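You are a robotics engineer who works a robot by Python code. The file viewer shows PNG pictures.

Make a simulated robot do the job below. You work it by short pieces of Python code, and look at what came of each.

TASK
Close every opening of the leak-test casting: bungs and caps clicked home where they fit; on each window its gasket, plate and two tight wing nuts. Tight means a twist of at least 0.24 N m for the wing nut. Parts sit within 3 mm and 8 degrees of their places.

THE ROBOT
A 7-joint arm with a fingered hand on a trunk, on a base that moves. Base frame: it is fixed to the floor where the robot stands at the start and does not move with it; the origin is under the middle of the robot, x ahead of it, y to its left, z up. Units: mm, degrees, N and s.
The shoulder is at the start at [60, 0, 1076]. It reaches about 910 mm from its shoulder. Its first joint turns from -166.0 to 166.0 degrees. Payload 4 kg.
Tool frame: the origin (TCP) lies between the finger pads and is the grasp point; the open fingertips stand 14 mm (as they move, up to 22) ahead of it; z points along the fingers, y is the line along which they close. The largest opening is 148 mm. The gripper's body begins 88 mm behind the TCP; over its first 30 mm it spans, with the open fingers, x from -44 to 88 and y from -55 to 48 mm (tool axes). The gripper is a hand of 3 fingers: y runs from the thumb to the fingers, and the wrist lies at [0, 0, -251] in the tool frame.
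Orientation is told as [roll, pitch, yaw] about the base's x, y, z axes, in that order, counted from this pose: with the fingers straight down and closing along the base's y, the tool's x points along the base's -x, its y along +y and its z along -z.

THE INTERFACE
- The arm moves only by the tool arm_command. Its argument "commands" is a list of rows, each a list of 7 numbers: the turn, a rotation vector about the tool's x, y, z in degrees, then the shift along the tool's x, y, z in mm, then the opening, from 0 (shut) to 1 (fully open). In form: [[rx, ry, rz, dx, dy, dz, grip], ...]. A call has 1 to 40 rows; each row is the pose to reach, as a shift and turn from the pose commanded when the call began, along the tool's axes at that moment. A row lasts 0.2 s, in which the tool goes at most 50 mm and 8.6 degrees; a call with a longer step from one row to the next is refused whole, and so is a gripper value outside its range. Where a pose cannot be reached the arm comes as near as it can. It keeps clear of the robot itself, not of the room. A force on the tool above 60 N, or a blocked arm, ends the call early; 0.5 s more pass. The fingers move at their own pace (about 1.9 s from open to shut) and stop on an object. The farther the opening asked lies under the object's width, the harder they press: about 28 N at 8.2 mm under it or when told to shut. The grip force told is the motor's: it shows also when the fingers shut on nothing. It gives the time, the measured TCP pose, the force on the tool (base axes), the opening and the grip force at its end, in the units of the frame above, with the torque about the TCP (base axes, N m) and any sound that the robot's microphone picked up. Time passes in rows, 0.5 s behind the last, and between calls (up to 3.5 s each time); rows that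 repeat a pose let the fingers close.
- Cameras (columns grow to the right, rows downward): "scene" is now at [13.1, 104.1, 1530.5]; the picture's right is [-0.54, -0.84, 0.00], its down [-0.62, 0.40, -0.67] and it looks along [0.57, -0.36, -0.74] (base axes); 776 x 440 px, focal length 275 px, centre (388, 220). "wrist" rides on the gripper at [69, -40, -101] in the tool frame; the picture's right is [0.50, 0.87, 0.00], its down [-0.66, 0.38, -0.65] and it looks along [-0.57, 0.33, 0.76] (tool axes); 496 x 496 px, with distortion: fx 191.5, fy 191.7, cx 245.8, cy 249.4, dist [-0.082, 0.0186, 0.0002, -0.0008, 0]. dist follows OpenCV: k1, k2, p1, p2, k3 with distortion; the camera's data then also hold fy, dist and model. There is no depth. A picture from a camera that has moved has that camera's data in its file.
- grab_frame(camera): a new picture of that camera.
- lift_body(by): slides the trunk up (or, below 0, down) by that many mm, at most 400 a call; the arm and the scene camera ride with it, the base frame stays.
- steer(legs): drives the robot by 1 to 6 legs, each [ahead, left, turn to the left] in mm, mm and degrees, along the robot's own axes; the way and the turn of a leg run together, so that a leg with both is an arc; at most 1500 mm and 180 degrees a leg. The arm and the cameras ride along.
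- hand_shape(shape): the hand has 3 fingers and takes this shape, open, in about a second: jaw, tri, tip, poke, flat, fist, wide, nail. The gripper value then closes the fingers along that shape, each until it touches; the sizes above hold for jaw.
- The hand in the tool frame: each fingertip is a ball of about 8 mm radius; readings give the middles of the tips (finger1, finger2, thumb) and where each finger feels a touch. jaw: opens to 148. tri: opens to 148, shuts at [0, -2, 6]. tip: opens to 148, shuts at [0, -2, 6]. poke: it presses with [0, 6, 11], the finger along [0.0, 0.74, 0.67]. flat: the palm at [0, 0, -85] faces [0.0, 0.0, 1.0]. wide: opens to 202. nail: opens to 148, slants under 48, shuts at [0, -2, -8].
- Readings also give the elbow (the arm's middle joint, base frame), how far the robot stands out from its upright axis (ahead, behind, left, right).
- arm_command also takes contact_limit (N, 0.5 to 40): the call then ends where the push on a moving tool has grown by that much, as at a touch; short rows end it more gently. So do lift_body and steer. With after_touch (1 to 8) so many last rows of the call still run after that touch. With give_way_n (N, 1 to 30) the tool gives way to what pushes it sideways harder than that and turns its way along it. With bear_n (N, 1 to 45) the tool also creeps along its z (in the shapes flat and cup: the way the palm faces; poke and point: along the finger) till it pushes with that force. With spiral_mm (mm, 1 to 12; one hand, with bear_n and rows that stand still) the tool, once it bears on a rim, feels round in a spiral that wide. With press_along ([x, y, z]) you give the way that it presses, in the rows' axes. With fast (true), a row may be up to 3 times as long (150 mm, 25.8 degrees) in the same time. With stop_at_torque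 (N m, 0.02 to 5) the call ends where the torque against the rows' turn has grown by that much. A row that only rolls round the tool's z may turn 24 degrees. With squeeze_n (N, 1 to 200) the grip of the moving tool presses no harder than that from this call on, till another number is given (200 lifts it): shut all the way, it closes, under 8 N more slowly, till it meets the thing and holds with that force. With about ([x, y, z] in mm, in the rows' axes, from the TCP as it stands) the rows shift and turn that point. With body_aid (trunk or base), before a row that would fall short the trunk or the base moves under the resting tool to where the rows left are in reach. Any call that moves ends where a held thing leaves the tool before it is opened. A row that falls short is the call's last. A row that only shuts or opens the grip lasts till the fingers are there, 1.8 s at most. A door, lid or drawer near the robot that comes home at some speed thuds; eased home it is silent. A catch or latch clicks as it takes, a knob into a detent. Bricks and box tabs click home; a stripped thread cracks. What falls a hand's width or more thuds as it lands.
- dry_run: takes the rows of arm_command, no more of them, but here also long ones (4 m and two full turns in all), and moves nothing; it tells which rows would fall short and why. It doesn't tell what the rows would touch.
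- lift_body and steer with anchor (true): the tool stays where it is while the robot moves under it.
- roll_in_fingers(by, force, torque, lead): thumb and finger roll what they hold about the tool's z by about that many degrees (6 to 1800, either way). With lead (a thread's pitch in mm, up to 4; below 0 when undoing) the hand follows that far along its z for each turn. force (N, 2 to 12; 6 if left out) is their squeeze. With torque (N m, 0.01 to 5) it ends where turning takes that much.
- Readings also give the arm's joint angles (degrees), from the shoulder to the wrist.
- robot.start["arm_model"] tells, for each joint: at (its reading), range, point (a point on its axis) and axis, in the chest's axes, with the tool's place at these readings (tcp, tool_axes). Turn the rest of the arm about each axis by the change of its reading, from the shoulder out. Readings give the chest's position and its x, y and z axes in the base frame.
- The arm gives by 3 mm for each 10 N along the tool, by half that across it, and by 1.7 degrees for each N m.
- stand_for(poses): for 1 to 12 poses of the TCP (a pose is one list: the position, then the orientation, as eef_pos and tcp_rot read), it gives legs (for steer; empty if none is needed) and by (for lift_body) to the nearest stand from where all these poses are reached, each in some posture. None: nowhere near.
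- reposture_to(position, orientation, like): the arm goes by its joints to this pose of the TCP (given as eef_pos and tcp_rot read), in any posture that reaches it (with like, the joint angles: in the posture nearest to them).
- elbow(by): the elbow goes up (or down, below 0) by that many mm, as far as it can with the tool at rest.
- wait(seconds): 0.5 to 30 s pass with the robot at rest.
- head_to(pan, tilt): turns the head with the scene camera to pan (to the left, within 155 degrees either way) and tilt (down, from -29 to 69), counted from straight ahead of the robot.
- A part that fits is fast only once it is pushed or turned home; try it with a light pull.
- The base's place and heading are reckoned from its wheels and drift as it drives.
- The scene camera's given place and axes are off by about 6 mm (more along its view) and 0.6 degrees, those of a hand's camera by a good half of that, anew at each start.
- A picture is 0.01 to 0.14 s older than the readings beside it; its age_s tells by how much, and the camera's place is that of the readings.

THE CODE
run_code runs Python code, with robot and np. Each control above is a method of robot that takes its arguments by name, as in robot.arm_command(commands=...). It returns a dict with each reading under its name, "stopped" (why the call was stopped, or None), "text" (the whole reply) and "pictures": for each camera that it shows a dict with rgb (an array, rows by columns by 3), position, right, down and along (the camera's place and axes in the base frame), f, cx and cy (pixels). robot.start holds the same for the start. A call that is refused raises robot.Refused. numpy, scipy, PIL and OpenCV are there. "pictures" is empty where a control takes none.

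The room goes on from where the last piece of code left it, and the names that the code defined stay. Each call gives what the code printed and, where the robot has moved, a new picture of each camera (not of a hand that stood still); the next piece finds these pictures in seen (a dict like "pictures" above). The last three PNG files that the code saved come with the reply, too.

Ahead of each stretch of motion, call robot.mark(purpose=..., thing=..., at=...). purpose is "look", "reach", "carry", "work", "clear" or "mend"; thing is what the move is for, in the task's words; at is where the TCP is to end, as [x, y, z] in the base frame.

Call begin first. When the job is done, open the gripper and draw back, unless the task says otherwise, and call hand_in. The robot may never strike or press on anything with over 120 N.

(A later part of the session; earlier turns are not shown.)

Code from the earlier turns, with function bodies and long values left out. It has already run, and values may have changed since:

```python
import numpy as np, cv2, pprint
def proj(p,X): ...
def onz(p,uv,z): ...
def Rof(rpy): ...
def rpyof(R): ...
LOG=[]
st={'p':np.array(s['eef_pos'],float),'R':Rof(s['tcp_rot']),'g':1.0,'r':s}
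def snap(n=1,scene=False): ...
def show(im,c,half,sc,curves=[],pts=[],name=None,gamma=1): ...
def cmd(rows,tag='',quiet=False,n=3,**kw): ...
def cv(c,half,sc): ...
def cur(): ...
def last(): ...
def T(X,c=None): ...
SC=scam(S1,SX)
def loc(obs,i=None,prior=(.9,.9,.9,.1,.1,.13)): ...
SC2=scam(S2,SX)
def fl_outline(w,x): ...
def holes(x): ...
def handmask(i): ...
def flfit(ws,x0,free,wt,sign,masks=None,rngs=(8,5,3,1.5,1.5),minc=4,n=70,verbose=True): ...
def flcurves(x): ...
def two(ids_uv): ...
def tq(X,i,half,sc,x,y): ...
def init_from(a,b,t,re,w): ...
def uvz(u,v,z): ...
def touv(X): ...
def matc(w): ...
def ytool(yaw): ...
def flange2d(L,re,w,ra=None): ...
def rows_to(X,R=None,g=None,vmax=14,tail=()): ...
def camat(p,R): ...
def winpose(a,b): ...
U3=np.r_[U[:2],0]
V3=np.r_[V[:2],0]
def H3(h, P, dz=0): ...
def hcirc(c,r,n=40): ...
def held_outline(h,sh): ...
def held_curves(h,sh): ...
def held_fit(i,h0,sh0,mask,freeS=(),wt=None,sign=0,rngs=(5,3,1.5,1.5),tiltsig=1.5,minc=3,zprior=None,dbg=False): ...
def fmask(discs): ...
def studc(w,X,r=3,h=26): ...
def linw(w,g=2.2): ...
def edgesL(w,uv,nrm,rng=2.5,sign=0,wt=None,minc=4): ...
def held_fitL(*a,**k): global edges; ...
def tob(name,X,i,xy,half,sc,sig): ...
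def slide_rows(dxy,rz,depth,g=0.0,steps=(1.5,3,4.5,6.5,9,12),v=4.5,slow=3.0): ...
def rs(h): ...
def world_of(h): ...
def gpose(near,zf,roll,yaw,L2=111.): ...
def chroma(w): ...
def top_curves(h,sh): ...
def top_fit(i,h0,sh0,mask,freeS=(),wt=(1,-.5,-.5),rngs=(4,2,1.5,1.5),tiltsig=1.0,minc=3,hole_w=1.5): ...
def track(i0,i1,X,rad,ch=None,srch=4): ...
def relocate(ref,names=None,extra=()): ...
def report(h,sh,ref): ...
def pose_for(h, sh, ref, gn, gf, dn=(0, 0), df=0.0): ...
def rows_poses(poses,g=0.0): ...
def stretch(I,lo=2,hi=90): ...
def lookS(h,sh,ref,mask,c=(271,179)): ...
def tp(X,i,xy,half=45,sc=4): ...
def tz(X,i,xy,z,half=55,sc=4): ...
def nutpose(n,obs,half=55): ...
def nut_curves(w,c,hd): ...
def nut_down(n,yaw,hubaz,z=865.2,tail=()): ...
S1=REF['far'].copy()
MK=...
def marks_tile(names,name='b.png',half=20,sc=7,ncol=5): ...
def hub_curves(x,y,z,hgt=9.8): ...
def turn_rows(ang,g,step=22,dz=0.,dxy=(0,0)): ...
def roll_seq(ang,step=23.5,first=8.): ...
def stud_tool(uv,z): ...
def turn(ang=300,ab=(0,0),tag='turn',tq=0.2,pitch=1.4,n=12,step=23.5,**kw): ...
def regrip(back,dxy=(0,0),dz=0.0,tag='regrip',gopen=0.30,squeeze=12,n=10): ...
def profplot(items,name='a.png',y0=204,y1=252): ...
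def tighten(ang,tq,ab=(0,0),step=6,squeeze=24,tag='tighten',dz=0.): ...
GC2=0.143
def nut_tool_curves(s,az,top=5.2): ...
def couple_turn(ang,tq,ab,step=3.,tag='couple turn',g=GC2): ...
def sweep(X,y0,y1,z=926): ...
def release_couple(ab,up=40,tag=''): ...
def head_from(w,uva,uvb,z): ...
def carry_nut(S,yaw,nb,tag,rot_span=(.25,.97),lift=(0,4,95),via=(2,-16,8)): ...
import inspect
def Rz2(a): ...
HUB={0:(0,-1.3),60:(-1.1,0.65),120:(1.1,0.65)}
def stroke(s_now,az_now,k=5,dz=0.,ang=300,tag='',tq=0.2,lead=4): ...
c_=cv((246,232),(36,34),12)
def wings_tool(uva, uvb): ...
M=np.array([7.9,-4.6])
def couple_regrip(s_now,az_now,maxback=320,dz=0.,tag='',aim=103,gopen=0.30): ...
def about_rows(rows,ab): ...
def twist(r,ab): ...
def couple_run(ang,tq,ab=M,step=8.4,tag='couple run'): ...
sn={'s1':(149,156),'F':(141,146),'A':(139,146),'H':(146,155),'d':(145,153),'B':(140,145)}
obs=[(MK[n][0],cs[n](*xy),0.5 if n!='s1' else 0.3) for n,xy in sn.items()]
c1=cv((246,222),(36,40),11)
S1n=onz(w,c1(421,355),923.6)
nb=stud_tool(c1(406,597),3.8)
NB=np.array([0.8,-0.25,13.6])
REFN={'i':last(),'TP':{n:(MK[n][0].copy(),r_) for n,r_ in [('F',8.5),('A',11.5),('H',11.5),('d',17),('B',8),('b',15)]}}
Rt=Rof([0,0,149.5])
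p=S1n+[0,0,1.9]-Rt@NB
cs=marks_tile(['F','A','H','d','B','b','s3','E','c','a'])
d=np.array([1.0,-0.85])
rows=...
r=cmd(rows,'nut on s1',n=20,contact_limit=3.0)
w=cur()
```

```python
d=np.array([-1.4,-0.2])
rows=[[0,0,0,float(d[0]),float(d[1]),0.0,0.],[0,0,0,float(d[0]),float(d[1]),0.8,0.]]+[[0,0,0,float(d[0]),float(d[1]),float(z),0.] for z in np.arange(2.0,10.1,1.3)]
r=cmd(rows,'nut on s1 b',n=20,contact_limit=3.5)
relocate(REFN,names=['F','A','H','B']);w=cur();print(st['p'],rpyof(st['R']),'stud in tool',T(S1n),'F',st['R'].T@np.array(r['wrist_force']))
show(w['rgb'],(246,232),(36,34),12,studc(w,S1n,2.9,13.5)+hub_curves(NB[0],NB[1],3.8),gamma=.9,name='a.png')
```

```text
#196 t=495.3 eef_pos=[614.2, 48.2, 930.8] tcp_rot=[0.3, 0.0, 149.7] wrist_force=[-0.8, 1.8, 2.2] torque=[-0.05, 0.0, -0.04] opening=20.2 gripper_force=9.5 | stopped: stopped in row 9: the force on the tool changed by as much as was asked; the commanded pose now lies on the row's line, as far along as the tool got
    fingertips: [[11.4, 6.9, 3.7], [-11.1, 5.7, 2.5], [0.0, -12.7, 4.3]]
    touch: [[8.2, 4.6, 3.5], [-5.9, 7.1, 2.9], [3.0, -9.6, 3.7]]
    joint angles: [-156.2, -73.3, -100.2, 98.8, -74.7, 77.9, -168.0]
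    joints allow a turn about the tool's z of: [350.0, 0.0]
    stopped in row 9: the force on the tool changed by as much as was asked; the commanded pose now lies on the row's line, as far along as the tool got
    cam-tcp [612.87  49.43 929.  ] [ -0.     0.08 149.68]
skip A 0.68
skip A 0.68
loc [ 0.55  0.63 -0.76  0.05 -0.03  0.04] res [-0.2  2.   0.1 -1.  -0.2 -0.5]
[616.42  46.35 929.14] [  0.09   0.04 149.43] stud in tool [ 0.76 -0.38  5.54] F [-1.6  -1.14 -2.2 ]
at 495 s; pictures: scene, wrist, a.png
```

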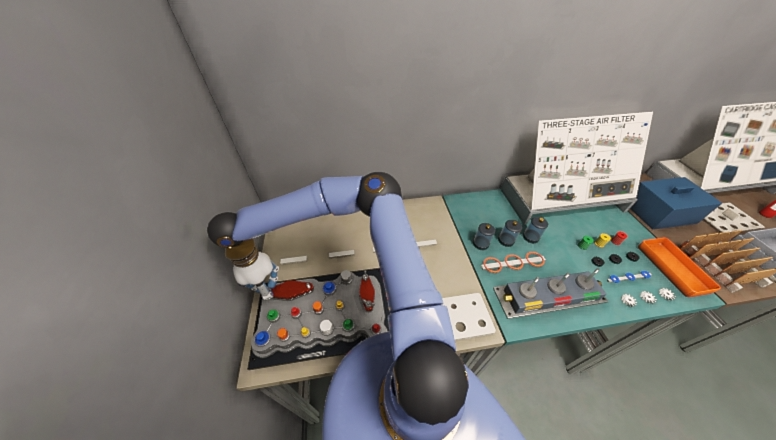

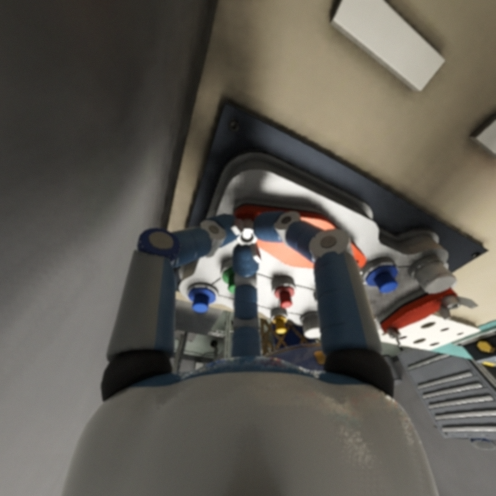

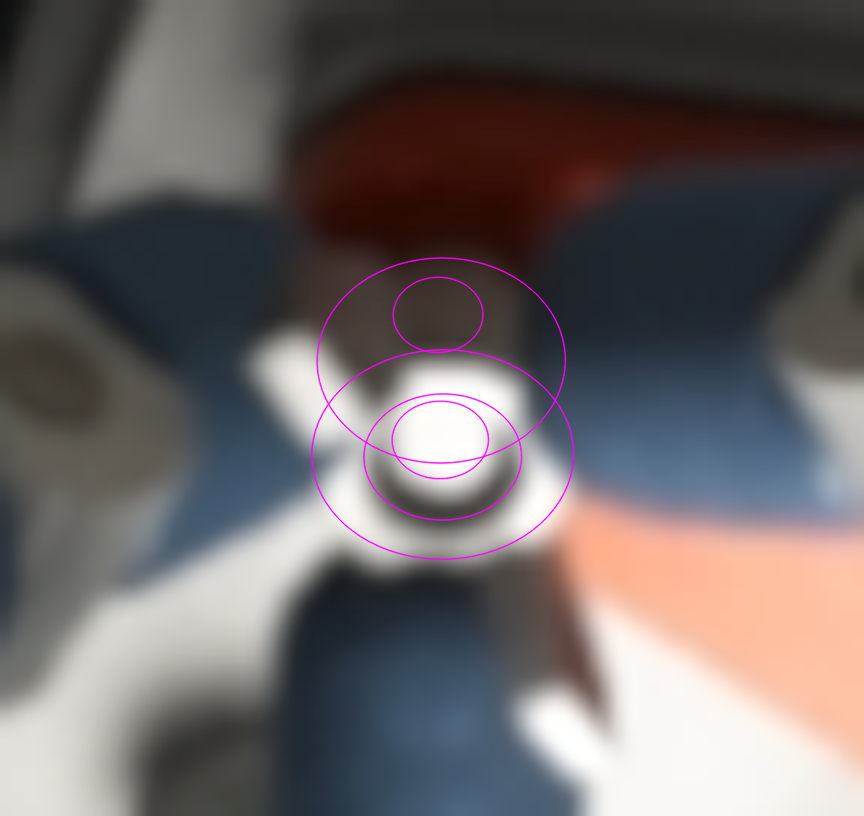

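```python
w=cur()
for uv in [(213,5),(195,100),(172,200)]:
    X=onz(w,np.array(uv,float),851.);print(X,'v',X@V3)
print('stud v',S1n@V3)
for psi in (150,-90,-95,-100):
    R_=Rof([0,0,psi]);print(psi,max((S1n+R_@np.array(q))@V3 for q in [(88,-55,-100),(88,48,-100),(-44,-55,-100),(-44,48,-100)]))
robot.mark(purpose='work',thing='wing nut',at=[float(S1[0]),float(S1[1]),928.])
rows=turn_rows(243,0.0)
d=robot.dry_run(commands=rows);print(d['text'])
```

```text
[743.45  65.62 851.  ] v 354.33619502377644
[694.46  85.02 851.  ] v 352.77645174682834
[609.1  123.51 851.  ] v 354.3594561538464
stud v 286.66114672541624
150 346.4190448824036
-90 386.4706124066302
-95 385.2822266443392
-100 383.34327491482907
every row is in reach
fingertips at the last pose, as now bent (base frame): [[621.0, 61.0, 926.0], [618.0, 38.0, 927.0], [600.0, 50.0, 926.0]]
at 495 s; pictures: scene, wrist
```

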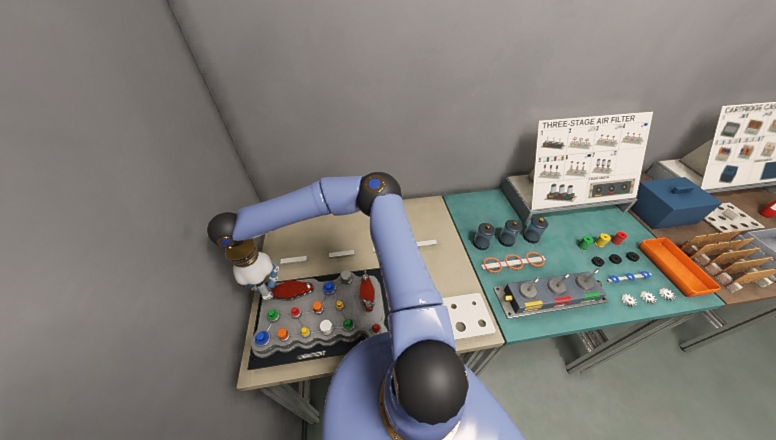

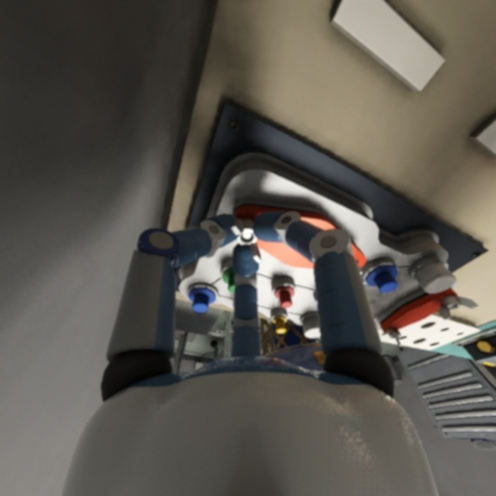

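```python
print([ (i,LOG[i]['tag']) for i in range(170,len(LOG)) if LOG[i]['s'] is not None])
s=robot.grab_frame(camera='scene')['pictures']['scene'];print({k:(v if k!='rgb' else v.shape) for k,v in s.items()})
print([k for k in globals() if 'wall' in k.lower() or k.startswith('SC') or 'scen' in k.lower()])
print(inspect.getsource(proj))
```

```text
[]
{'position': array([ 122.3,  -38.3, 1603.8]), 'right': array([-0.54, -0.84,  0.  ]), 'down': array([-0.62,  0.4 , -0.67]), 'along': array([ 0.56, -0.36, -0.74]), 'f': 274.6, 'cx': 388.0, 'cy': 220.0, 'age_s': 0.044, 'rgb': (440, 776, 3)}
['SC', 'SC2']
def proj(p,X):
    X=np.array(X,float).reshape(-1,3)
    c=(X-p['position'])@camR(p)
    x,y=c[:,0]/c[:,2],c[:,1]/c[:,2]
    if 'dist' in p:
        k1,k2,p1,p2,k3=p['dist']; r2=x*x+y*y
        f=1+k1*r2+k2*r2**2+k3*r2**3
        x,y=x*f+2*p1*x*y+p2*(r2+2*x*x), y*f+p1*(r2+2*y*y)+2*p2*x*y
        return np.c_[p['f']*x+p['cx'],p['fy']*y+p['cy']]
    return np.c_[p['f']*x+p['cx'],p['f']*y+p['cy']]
at 495 s; pictures: none, as the robot has not moved
```

```python
print(type(SC),type(SC2), [i for i in range(len(LOG)) if LOG[i]['s'] is not None])
ims=[robot.grab_frame(camera='scene')['pictures']['scene'] for _ in range(8)];s=dict(ims[-1]);s['rgb']=np.mean([i['rgb'] for i in ims],0).round().astype(np.uint8)
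w=cur();p,R=st['p'],st['R']
cur_=[proj(s,np.array([p+R@np.array(q) for q in[(0,0,0),(0,0,-251)]])),proj(s,np.array([p+R@np.array(q) for q in[(0,0,-101),(69,-40,-101),(88,-55,-118)]]))]
def UV(u,v,z): return u*U3+v*V3+np.array([0,0,z])
print(U3,V3)
for v in (354,373):
    cur_.append(proj(s,np.array([UV(u,v,851) for u in np.linspace(380,950,10)])))
I=show(s['rgb'],(245,270),(75,130),4,cur_,gamma=.8,name='a.png')
I=show(s['rgb'],(245,255),(45,45),10,[],gamma=.8,name='b.png')
```

```text
<class 'dict'> <class 'dict'> [0, 1]
[ 0.92 -0.4   0.  ] [0.4  0.92 0.  ]
at 495 s; pictures: a.png, b.png
```

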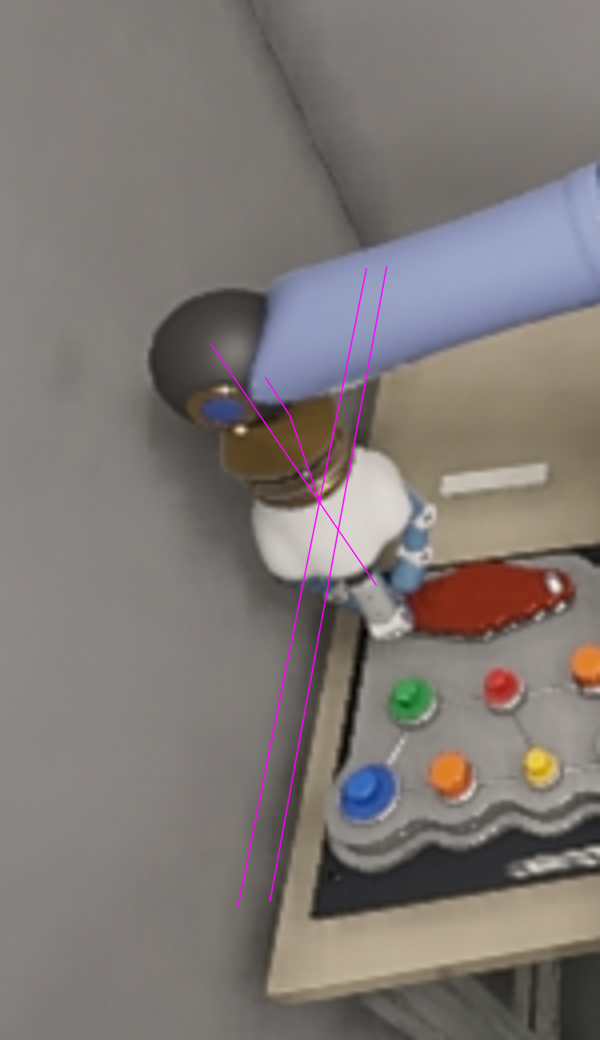

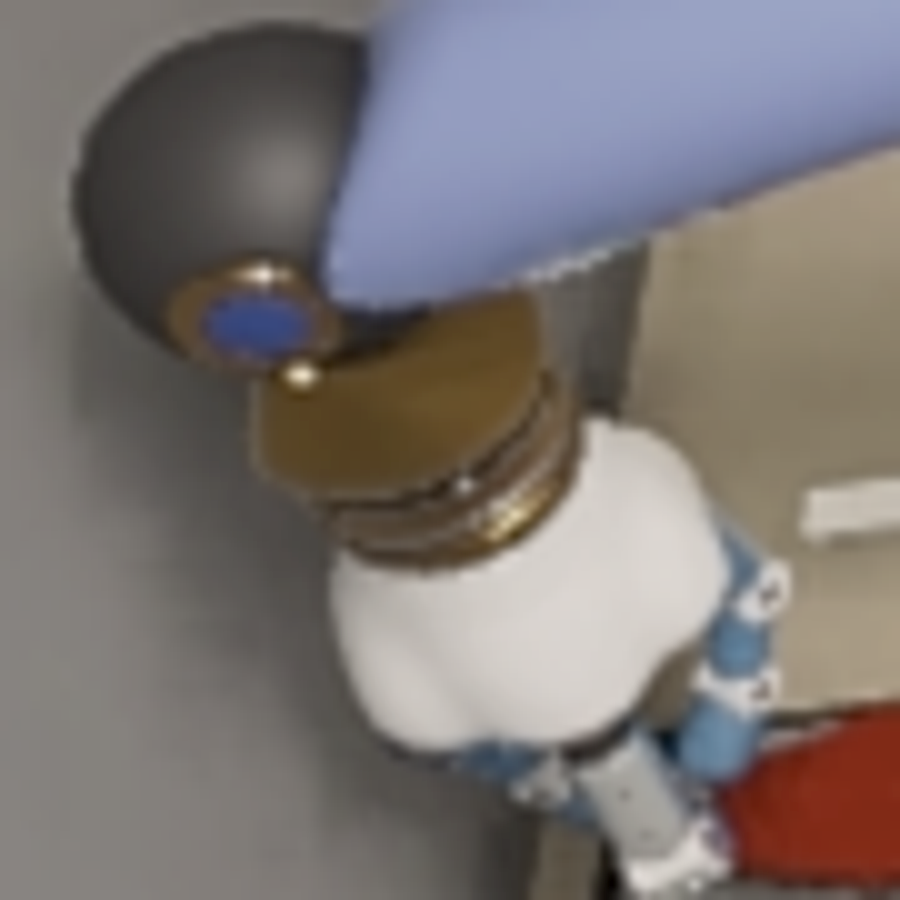

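```python
print([j['range'] for j in robot.start['arm_model']['joints']] if 'joints' in robot.start['arm_model'] else robot.start['arm_model'].keys())
rows=turn_rows(241,0.0);ab=(0.6,-0.2)
r=cmd(rows,'s1 stroke 1',n=16,about=[ab[0],ab[1],0.],bear_n=3,stop_at_torque=0.2)
w=cur();print(st['p'],rpyof(st['R']),'stud in tool',T(S1n),twist(r,ab),r['text'].split('elbow')[1][:30])
show(w['rgb'],(246,232),(36,34),12,[],gamma=.7,name='a.png')
```

```text
dict_keys(['at', 'range', 'point', 'axis', 'slides', 'tcp', 'tool_axes'])
#197 t=498.2 eef_pos=[613.0, 46.7, 928.9] tcp_rot=[0.1, -0.1, -91.7] wrist_force=[-2.0, -2.2, 2.8] torque=[0.0, 0.07, 0.06] opening=18.4 gripper_force=10.4 | stopped: None
    fingertips: [[11.4, 6.9, 3.7], [-10.6, 6.9, 2.2], [0.4, -13.8, 4.3]]
    touch: [[8.5, 3.2, 4.4], [-5.0, 6.4, 3.5], [4.8, -9.4, 4.0]]
    joint angles: [-164.9, -53.6, -123.8, 98.7, -52.2, 58.0, 62.3]
    joints allow a turn about the tool's z of: [110.0, -240.0]
    cam-tcp [614.76  47.24 929.32] [  0.   -0.1 -91.6]
[616.21  43.86 929.11] [  0.05  -0.1  -91.95] stud in tool [2.46 0.97 5.51] (np.float64(0.0585155285345984), array([-2.26, -1.93, -2.8 ])) : [449.4, -188.5, 1331.2]
join
at 498 s; pictures: scene, wrist, a.png
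```

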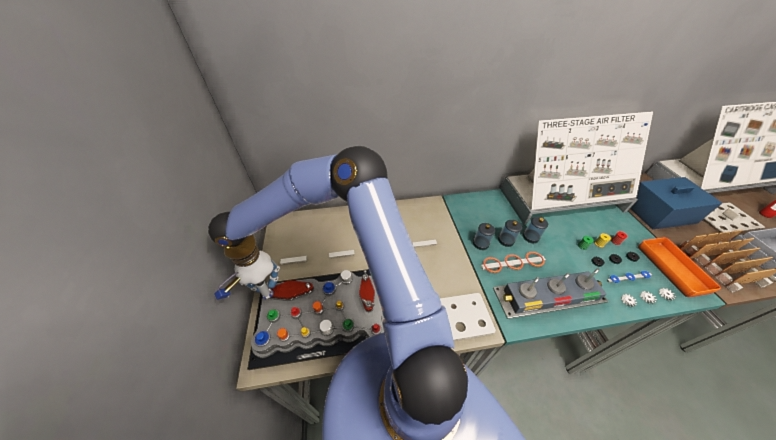

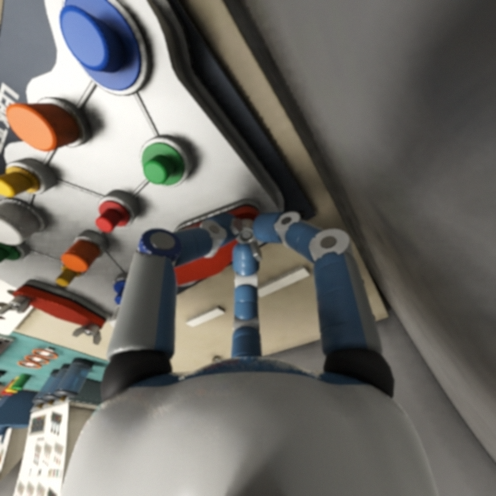

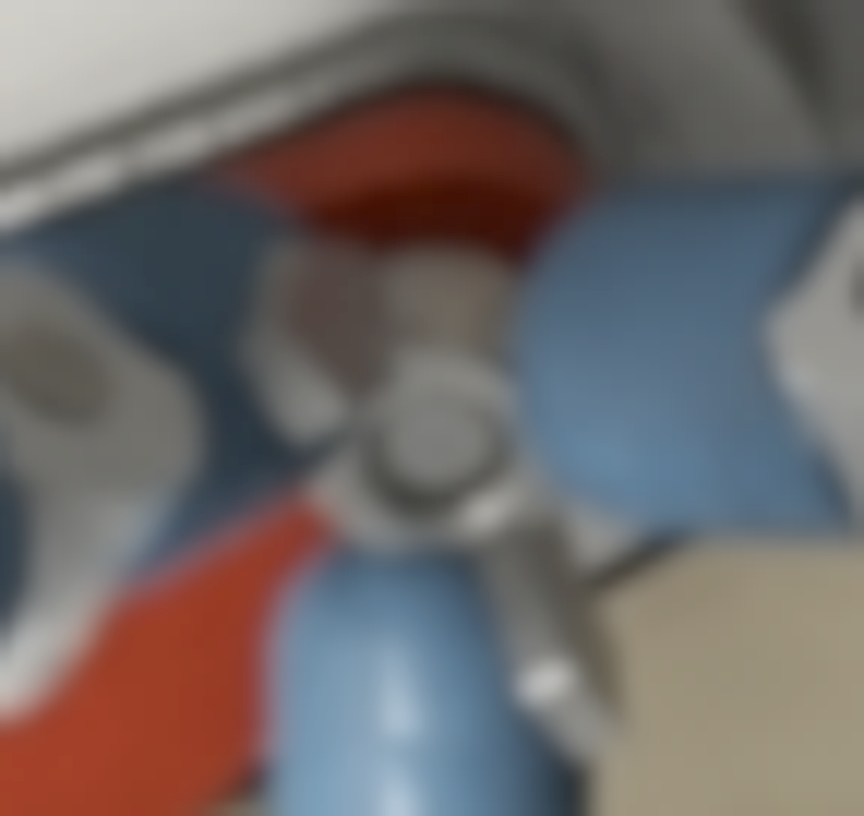

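```python
def stroke2(s_now,nom,back=241,dz=0.,ang=241,tag='',tq=0.2):
    a2=(nom+int(round(back/60.))*60)%180
    F=st['R'].T@np.array(st['r']['wrist_force'])
    ab=np.array(HUB[a2]);d=np.array(s_now[:2])+0.15*F[:2]-Rz2(-back)@ab
    print('back',back,'dxy',d,'wings then at',a2)
    rows=[[0,0,0,0,0,0,.3]]+[[0,0,a,float(d[0]),float(d[1]),float(dz),.3] for a in roll_seq(-back)]
    t=robot.dry_run(commands=rows)['text']
    if not t.startswith('every'): print(t);return None
    r=regrip(back,d,dz,tag='regrip '+tag,n=2)
    tips=np.array(r['fingertips']);print('tips centroid',tips.mean(0),'F',st['R'].T@np.array(r['wrist_force']))
    if r['stopped'] or r['opening']>24 or 'out of reach' in r['text']: print('NOT TURNING');w=snap(10);show(w['rgb'],(246,232),(36,34),12,[],gamma=.6,name='a.png');return r
    r=turn(ang,ab,'turn '+tag,tq=tq,pitch=1.25,n=14)
    w=cur();show(w['rgb'],(246,232),(36,34),12,[],gamma=.7,name='a.png')
    print('twist,F',twist(r,ab),'wings nominal',a2,'yaw',rpyof(st['R'])[2])
    return r
print(robot.start['arm_model']['range'])
s_=stud_tool(c_(436,440),4.8);print(s_,wings_tool(c_(295,385),c_(570,715))[0])
r=stroke2(s_,120,tag='s1 2')
```

```text
[[-164.0, 164.0], [-84.0, 118.0], [-147.0, 147.0], [2.0, 147.0], [-164.0, 164.0], [-115.0, 115.0], [-172.0, 172.0]]
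[ 1.12 -0.86  4.8 ] (-6, array([ 0.9, -0.5]), np.float64(117.1), np.float64(28.7))
back 241 dxy [-0.36 -1.77] wings then at 0
#198 t=503.8 eef_pos=[613.0, 48.1, 926.4] tcp_rot=[0.0, 0.0, 149.7] wrist_force=[0.1, -0.9, 0.1] torque=[-0.01, 0.0, 0.01] opening=17.5 gripper_force=8.3 | stopped: None
    mean force: [-0.86, -1.37, 0.04]
    fingertips: [[11.4, 6.9, 3.7], [-10.1, 8.5, 3.8], [-0.1, -14.4, 5.0]]
    touch: [[8.2, 3.9, 3.6], [-7.8, 3.4, 3.5], [0.7, -9.9, 4.9]]
    joint angles: [-155.9, -73.8, -99.9, 99.1, -75.2, 78.0, -167.9]
    joints allow a turn about the tool's z of: [350.0, 0.0]
    cam-tcp [612.63  48.97 925.94] [ -0.02   0.04 149.76]
tips centroid [0.4  0.33 4.17] F [ 0.54  0.73 -0.1 ]
#199 t=506.6 eef_pos=[615.3, 48.0, 926.2] tcp_rot=[0.0, -0.4, -91.6] wrist_force=[1.8, -4.6, 0.1] torque=[-0.04, 0.0, 0.03] opening=17.8 gripper_force=11.8 | stopped: None
    fingertips: [[10.8, 5.2, 2.7], [-11.5, 6.2, 3.9], [-0.2, -15.5, 4.5]]
    touch: [[7.0, 1.6, 2.9], [-8.4, 2.1, 5.0], [-0.9, -10.2, 4.5]]
    joint angles: [-161.5, -59.8, -115.9, 98.2, -60.4, 63.8, 67.0]
    joints allow a turn about the tool's z of: [100.0, -240.0]
    cam-tcp [616.07  49.1  925.88] [ -0.01  -0.24 -91.73]
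[618.02  45.43 926.04]
twist,F (np.float64(0.02407837645423668), array([-4.55,  1.93, -0.07])) wings nominal 0 yaw -91.96401414680649
at 507 s; pictures: scene, wrist, a.png
```

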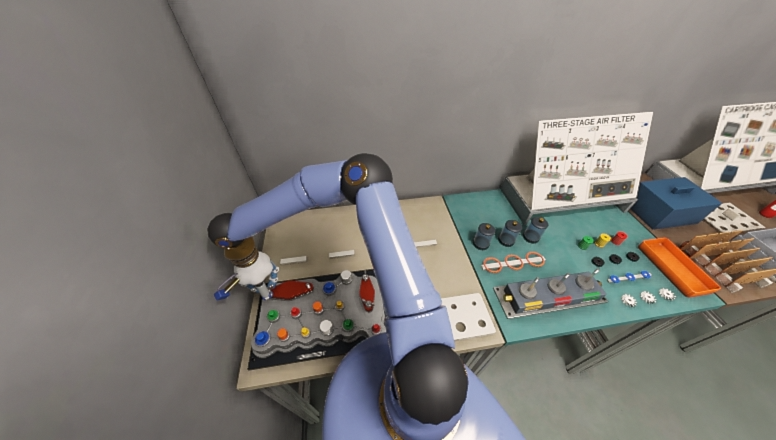

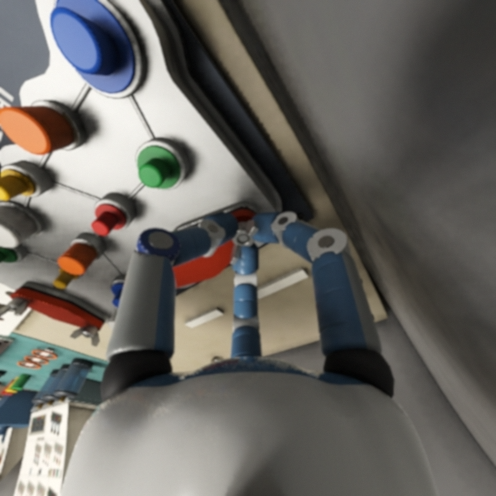

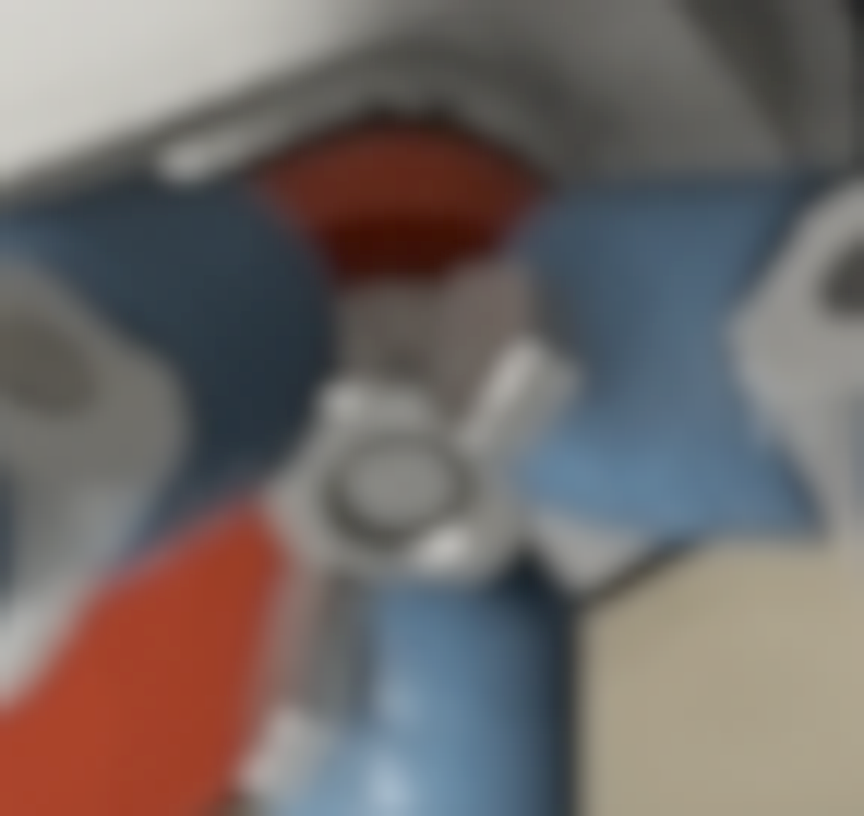

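```python
s_=stud_tool(c_(398,486),2.6);print(s_,wings_tool(c_(520,395),c_(285,755))[0])
r=stroke2(s_,0,dz=-1.2,tag='s1 3')
```

```text
[-1.54 -1.94  2.6 ] (-6, array([-2.1, -1.8]), np.float64(176.8), np.float64(29.9))
back 241 dxy [-2.19 -0.37] wings then at 60
#200 t=513.1 eef_pos=[613.7, 47.4, 929.0] tcp_rot=[0.1, -0.1, 149.6] wrist_force=[1.8, -0.4, 0.4] torque=[0.04, -0.01, 0.01] opening=22.0 gripper_force=8.5 | stopped: None
    mean force: [1.56, 0.17, -0.2]
    fingertips: [[11.7, 4.7, 3.9], [-12.2, 7.2, 4.2], [0.2, -14.6, 4.2]]
    touch: [[7.1, 6.7, 3.2], [-8.2, 2.6, 4.1], [-1.6, -10.6, 3.7]]
    joint angles: [-155.7, -75.1, -99.2, 98.8, -76.3, 79.0, -167.9]
    joints allow a turn about the tool's z of: [350.0, 0.0]
    cam-tcp [613.74  47.03 927.66] [  0.08  -0.09 149.7 ]
tips centroid [-0.1 -0.9  4.1] F [ 1.76 -0.56 -0.4 ]
#201 t=516.0 eef_pos=[613.6, 49.7, 927.1] tcp_rot=[0.4, 0.1, -91.4] wrist_force=[2.6, 3.4, 0.4] torque=[0.05, -0.01, 0.07] opening=20.2 gripper_force=12.4 | stopped: None
    fingertips: [[11.0, 4.9, 3.5], [-10.5, 7.7, 3.3], [-0.6, -13.0, 4.1]]
    touch: [[7.1, 5.0, 3.5], [-6.5, 4.4, 3.0], [-1.1, -8.9, 4.2]]
    joint angles: [-161.5, -58.7, -116.9, 99.3, -59.7, 62.1, 66.7]
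    joints allow a turn about the tool's z of: [110.0, -240.0]
    cam-tcp [614.44  48.92 925.88] [  0.29   0.1  -91.38]
[616.36  46.2  926.49]
twist,F (np.float64(0.06464102979917033), array([ 3.46,  2.52, -0.38])) wings nominal 60 yaw -91.6863204998399
at 516 s; pictures: scene, wrist, a.png
```

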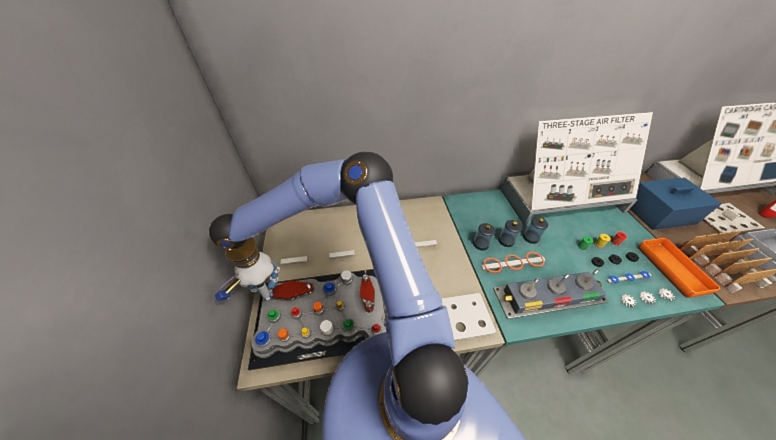

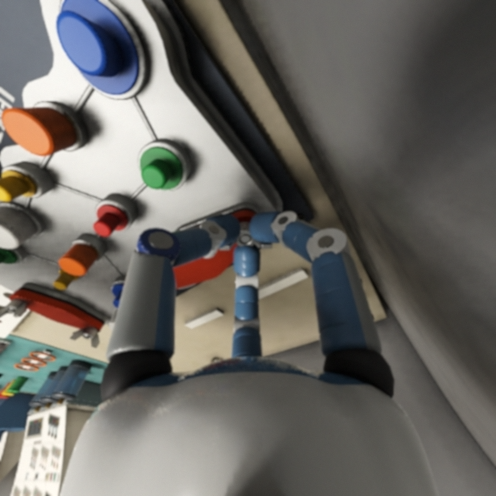

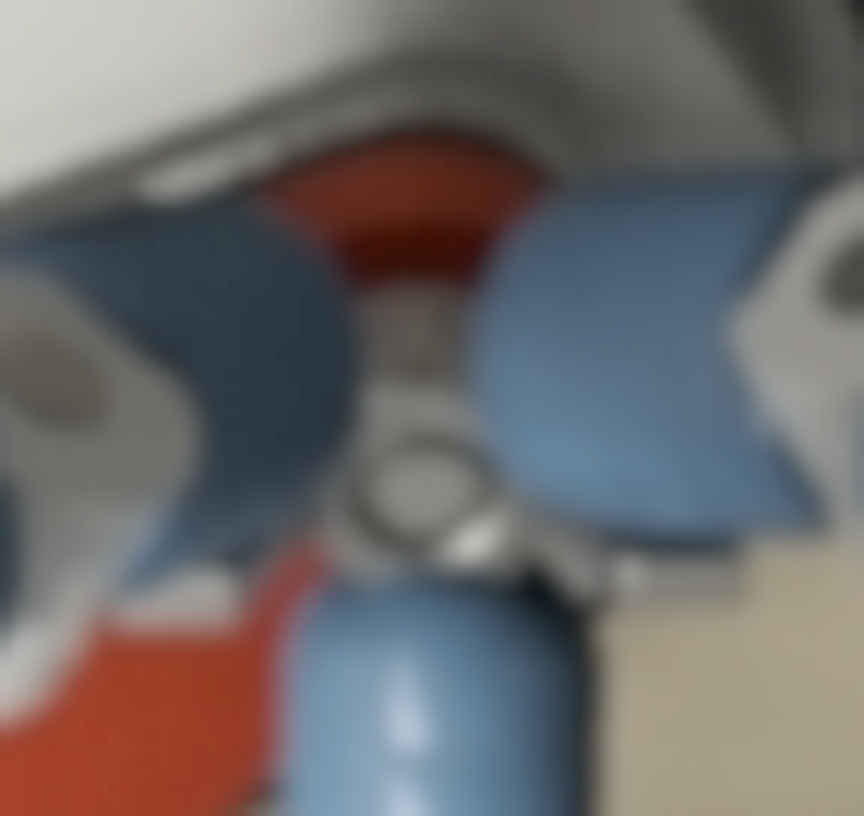

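```python
s_=stud_tool(c_(421,490),2.7);print(s_,wings_tool(c_(680,578),c_(175,608))[0])
r=stroke2(s_,60,dz=-0.9,tag='s1 4')
```

```text
[-1.19 -0.57  2.7 ] (-6, array([-1.6,  0. ]), np.float64(55.6), np.float64(28.9))
back 241 dxy [ 0.44 -0.84] wings then at 120
#202 t=523.0 eef_pos=[610.8, 48.8, 927.9] tcp_rot=[0.2, 0.1, 149.8] wrist_force=[0.8, 2.0, 1.0] torque=[0.0, -0.01, -0.01] opening=16.1 gripper_force=9.1 | stopped: None
    mean force: [0.84, 1.37, 0.15]
    fingertips: [[11.8, 8.3, 4.9], [-10.2, 4.3, 4.2], [0.5, -14.6, 5.6]]
    touch: [[9.5, 3.3, 5.1], [-4.9, 5.9, 4.6], [1.1, -8.9, 4.6]]
    joint angles: [-155.9, -74.2, -99.8, 99.5, -75.8, 78.2, -167.3]
    joints allow a turn about the tool's z of: [350.0, 0.0]
    cam-tcp [611.2   49.08 927.57] [  0.08   0.15 149.66]
tips centroid [ 0.7  -0.67  4.9 ] F [-0.32 -2.13 -1.  ]
#203 t=525.8 eef_pos=[613.5, 46.6, 926.0] tcp_rot=[0.4, 0.0, -91.3] wrist_force=[5.9, 1.0, -0.4] torque=[-0.03, -0.05, -0.01] opening=16.2 gripper_force=11.7 | stopped: None
    fingertips: [[12.9, 6.4, 4.5], [-8.8, 6.9, 3.6], [-0.3, -12.0, 3.2]]
    touch: [[9.1, 4.4, 4.6], [-4.7, 3.7, 4.2], [2.0, -8.2, 3.6]]
    joint angles: [-161.3, -57.9, -117.3, 99.7, -59.1, 61.6, 66.2]
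    joints allow a turn about the tool's z of: [110.0, -240.0]
    cam-tcp [613.08  46.6  927.49] [  0.41   0.08 -91.19]
[615.61  43.5  926.75]
twist,F (np.float64(-0.004074986129631906), array([1.13, 5.87, 0.44])) wings nominal 120 yaw -91.54304038962682
at 526 s; pictures: scene, wrist, a.png
```

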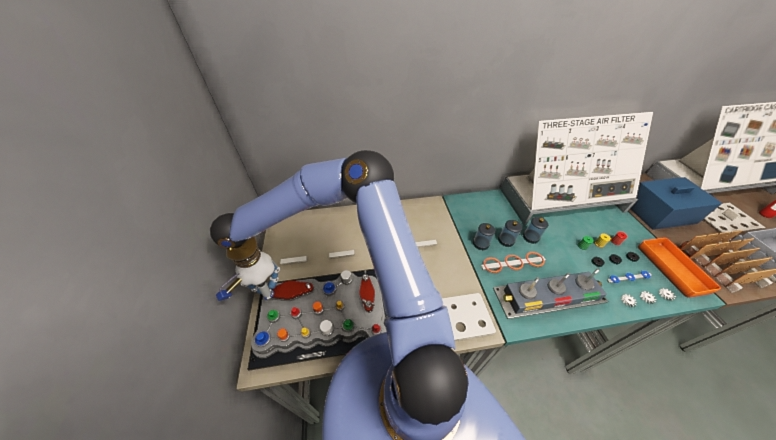

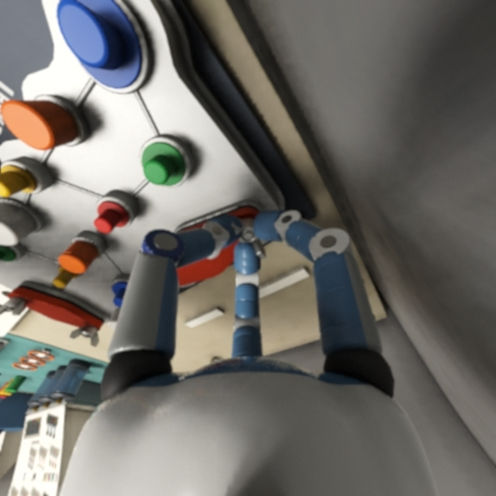

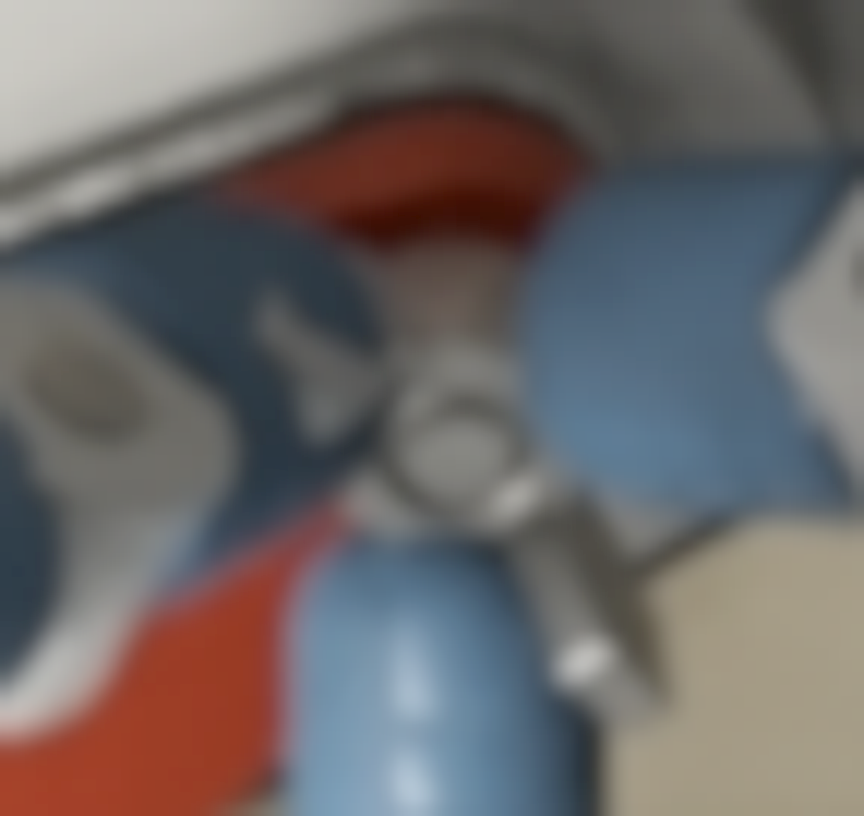

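```python
s_=stud_tool(c_(458,452),3.0);print(s_,wings_tool(c_(300,385),c_(610,685))[0])
r=stroke2(s_,120,dz=-0.6,tag='s1 5')
```

```text
[2.16 0.03 3.  ] (-6, array([ 2.6, -0. ]), np.float64(110.9), np.float64(27.9))
back 241 dxy [1.2  0.28] wings then at 0
#204 t=532.2 eef_pos=[612.7, 46.8, 929.1] tcp_rot=[0.2, 0.0, 149.7] wrist_force=[0.1, -2.5, 0.1] torque=[-0.01, -0.01, 0.04] opening=18.1 gripper_force=12.0 | stopped: None
    mean force: [-0.12, -1.92, 0.2]
    fingertips: [[10.7, 7.6, 3.6], [-8.8, 6.9, 3.6], [0.3, -14.6, 4.7]]
    touch: [[7.5, 3.4, 4.2], [-7.1, 3.8, 4.0], [-0.9, -9.6, 5.5]]
    joint angles: [-155.9, -73.9, -100.0, 99.1, -75.3, 78.2, -167.9]
    joints allow a turn about the tool's z of: [350.0, 0.0]
    cam-tcp [612.44  47.83 927.36] [  0.24   0.   149.69]
tips centroid [ 0.73 -0.03  3.97] F [ 1.35  2.11 -0.09]
#205 t=535.2 eef_pos=[615.3, 48.7, 928.3] tcp_rot=[-0.1, -0.2, -91.6] wrist_force=[4.5, 2.8, -0.1] torque=[-0.02, -0.06, 0.0] opening=18.8 gripper_force=12.4 | stopped: None
    fingertips: [[10.5, 6.3, 3.2], [-10.9, 7.7, 4.2], [0.0, -14.5, 3.8]]
    touch: [[4.8, 3.2, 4.7], [-9.0, 3.1, 5.3], [-0.8, -8.7, 5.0]]
    joint angles: [-162.2, -57.9, -117.9, 98.5, -58.2, 62.0, 65.8]
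    joints allow a turn about the tool's z of: [110.0, -240.0]
    cam-tcp [616.01  50.8  927.49] [  0.01  -0.07 -91.56]
[618.    46.64 927.9 ]
twist,F (np.float64(0.0035590776151839102), array([2.92, 4.42, 0.08])) wings nominal 0 yaw -91.87935910509893
at 535 s; pictures: scene, wrist, a.png
```

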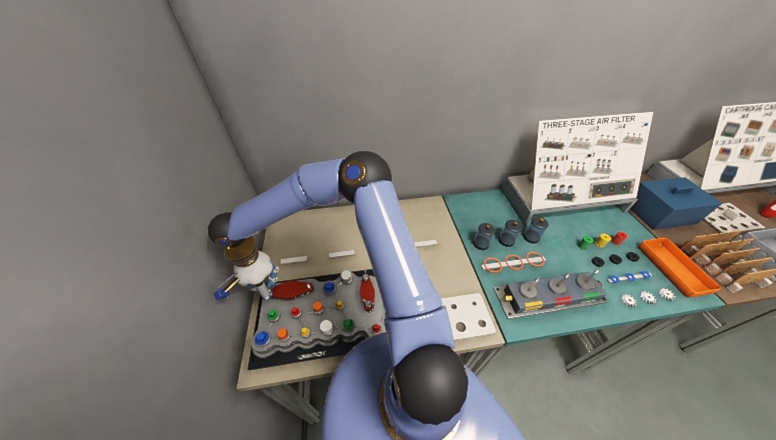

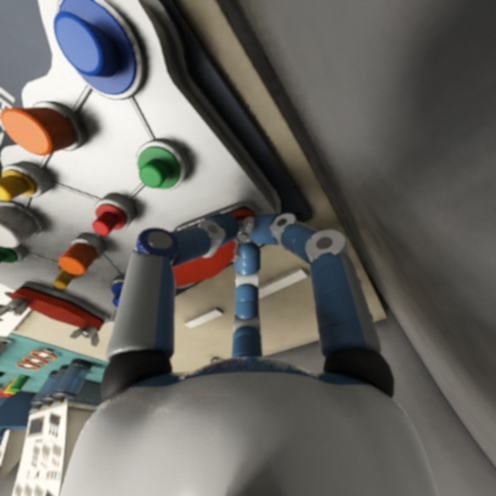

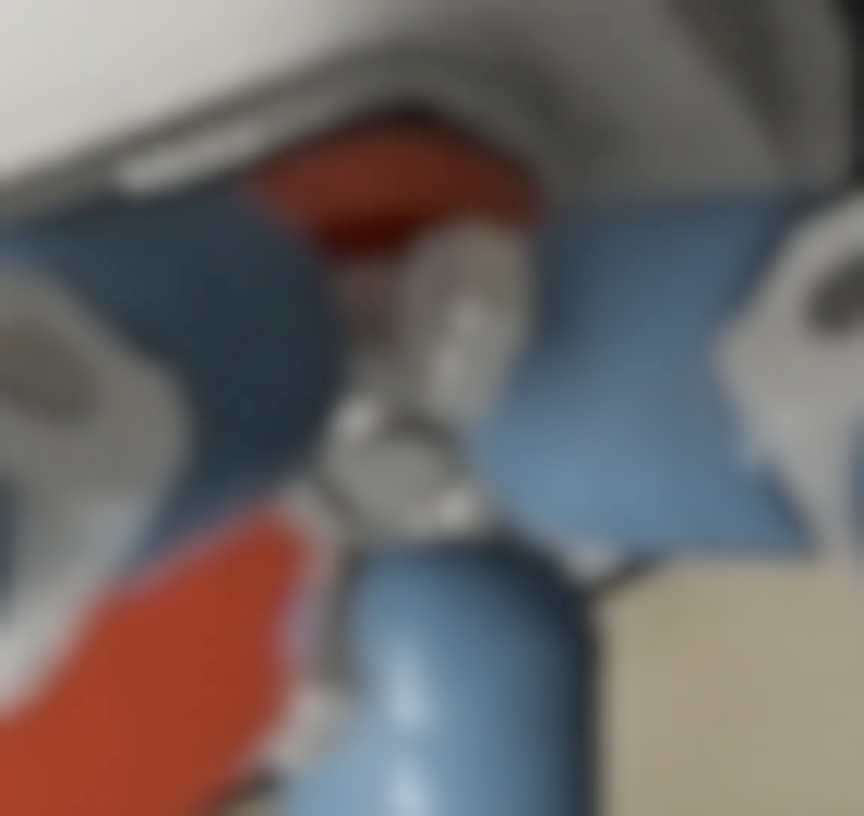

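```python
s_=stud_tool(c_(392,470),4.0);print(s_,wings_tool(c_(468,360),c_(305,730))[1])
r=stroke2(s_,0,dz=0.,tag='s1 6',tq=0.16)
```

```text
[-1.62 -2.32  4.  ] (-5, array([-1.3, -3.1]), np.float64(169.3), np.float64(28.7))
back 241 dxy [-1.14 -0.38] wings then at 60
#206 t=541.7 eef_pos=[614.8, 47.5, 927.9] tcp_rot=[0.0, 0.1, 149.8] wrist_force=[1.4, -0.9, 1.1] torque=[-0.01, 0.0, 0.03] opening=21.1 gripper_force=10.0 | stopped: None
    mean force: [1.69, -0.42, 0.28]
    fingertips: [[12.2, 5.8, 3.3], [-11.6, 7.1, 3.7], [0.0, -14.5, 3.8]]
    touch: [[8.4, 7.1, 4.8], [-6.5, 4.2, 5.3], [-1.0, -9.7, 3.5]]
    joint angles: [-155.9, -74.1, -99.9, 98.9, -75.6, 78.1, -168.0]
    joints allow a turn about the tool's z of: [350.0, 0.0]
    cam-tcp [612.51  48.   926.99] [  0.02   0.19 149.76]
tips centroid [ 0.2  -0.53  3.6 ] F [ 1.67  0.07 -1.09]
#207 t=544.6 eef_pos=[611.5, 48.0, 929.7] tcp_rot=[0.2, -0.3, -91.4] wrist_force=[0.8, 1.4, 2.5] torque=[-0.03, 0.0, -0.02] opening=17.9 gripper_force=4.6 | stopped: None
    fingertips: [[13.5, 5.4, 3.9], [-10.8, 5.8, 3.0], [0.2, -13.9, 4.2]]
    touch: [[9.0, 6.6, 4.9], [-6.8, 4.5, 6.6], -]
    joint angles: [-161.8, -57.7, -117.4, 99.3, -58.6, 62.2, 66.4]
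    joints allow a turn about the tool's z of: [100.0, -240.0]
    cam-tcp [612.46  48.57 927.85] [  0.09  -0.24 -91.47]
[614.32  45.19 928.78]
twist,F (np.float64(-0.021664399793501897), array([ 1.41,  0.77, -2.5 ])) wings nominal 60 yaw -91.7313564121257
at 545 s; pictures: scene, wrist, a.png
```

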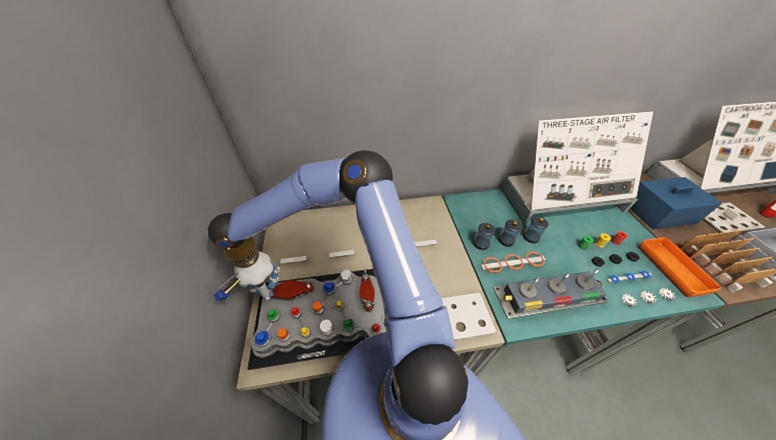

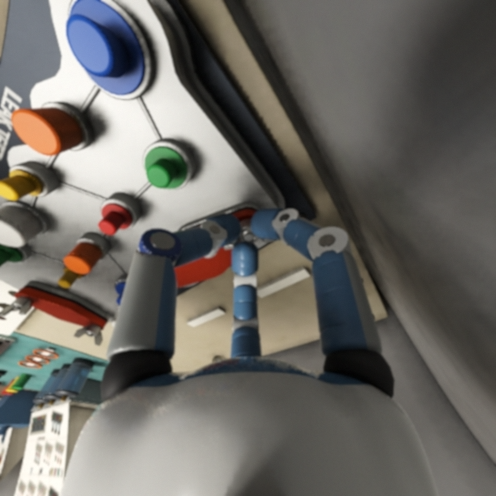

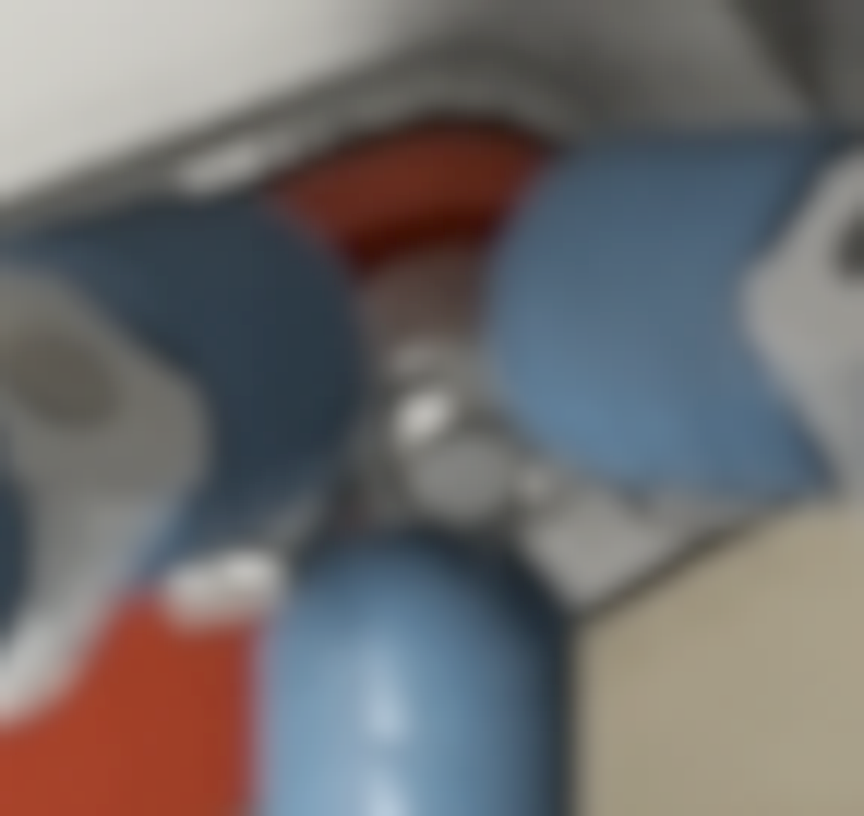

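```python
wg=wings_tool(c_(690,515),c_(222,590));print(wg)
s_=stud_tool(c_(462,478),4.8);print(s_)
def couple_regrip(s_now,az_now,maxback=320,dz=0.,tag='',aim=103,gopen=0.30):
    F=st['R'].T@np.array(st['r']['wrist_force']);s0=np.array(s_now[:2])+0.15*F[:2]
    back=(aim-az_now)%180
    while back+180<=maxback: back+=180
    d=s0-Rz2(-back)@M;print('back',back,'centre',s0,'end',d)
    rows=[[0,0,0,0,0,0,gopen]]+[[0,0,a,float(s0[0]),float(s0[1]),float(dz),gopen] for a in roll_seq(-back)[:-1]]
    e=[0,0,float(-back),float(d[0]),float(d[1]),float(dz)]
    rows+=[e+[gopen],e+[gopen-.04],e+[GC2]]
    t=robot.dry_run(commands=rows)['text']
    if not t.startswith('every'): print(t);return None
    r=cmd(rows,'couple '+tag,n=10,squeeze_n=200);w=cur()
    show(w['rgb'],(248,230),(36,32),12,nut_tool_curves(np.r_[M,4.2],aim,top=5.5),gamma=.7,name='a.png');return r
r=couple_regrip(s_,wg[2][2],maxback=242,dz=1.0,tag='s1')
print(st['p'],twist(r,M))
```

```text
[(-6, array([ 1.7, -0.2]), np.float64(48.3), np.float64(26.8)), (-5, array([1. , 0.3]), np.float64(48.3), np.float64(27.1)), (-4, array([0.3, 0.7]), np.float64(48.3), np.float64(27.3)), (-3, array([-0.4,  1.1]), np.float64(48.3), np.float64(27.6))]
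[-0.57  1.95  4.8 ]
back 234.7 centre [-0.35  2.07] end [ 0.46 -7.04]
#208 t=550.7 eef_pos=[604.2, 47.3, 924.5] tcp_rot=[-0.1, 0.1, 143.6] wrist_force=[-0.3, -0.1, 0.7] torque=[-0.02, -0.03, -0.01] opening=20.3 gripper_force=2.8 | stopped: None
    mean force: [0.19, -0.11, 2.18]
    fingertips: [[12.7, 7.5, 3.5], [-9.0, 4.5, 1.6], [-0.3, -16.5, 5.1]]
    touch: [[11.0, 3.5, 4.3], -, [4.3, -11.2, 5.0]]
    joint angles: [-155.6, -73.8, -100.3, 101.2, -75.9, 77.1, -160.1]
    joints allow a turn about the tool's z of: [340.0, -10.0]
    cam-tcp [603.73  49.99 923.87] [ -0.16   0.1  143.65]
[606.3   45.59 924.18] (np.float64(-0.008739636245650096), array([-0.18,  0.26, -0.7 ]))
at 551 s; pictures: scene, wrist, a.png
```

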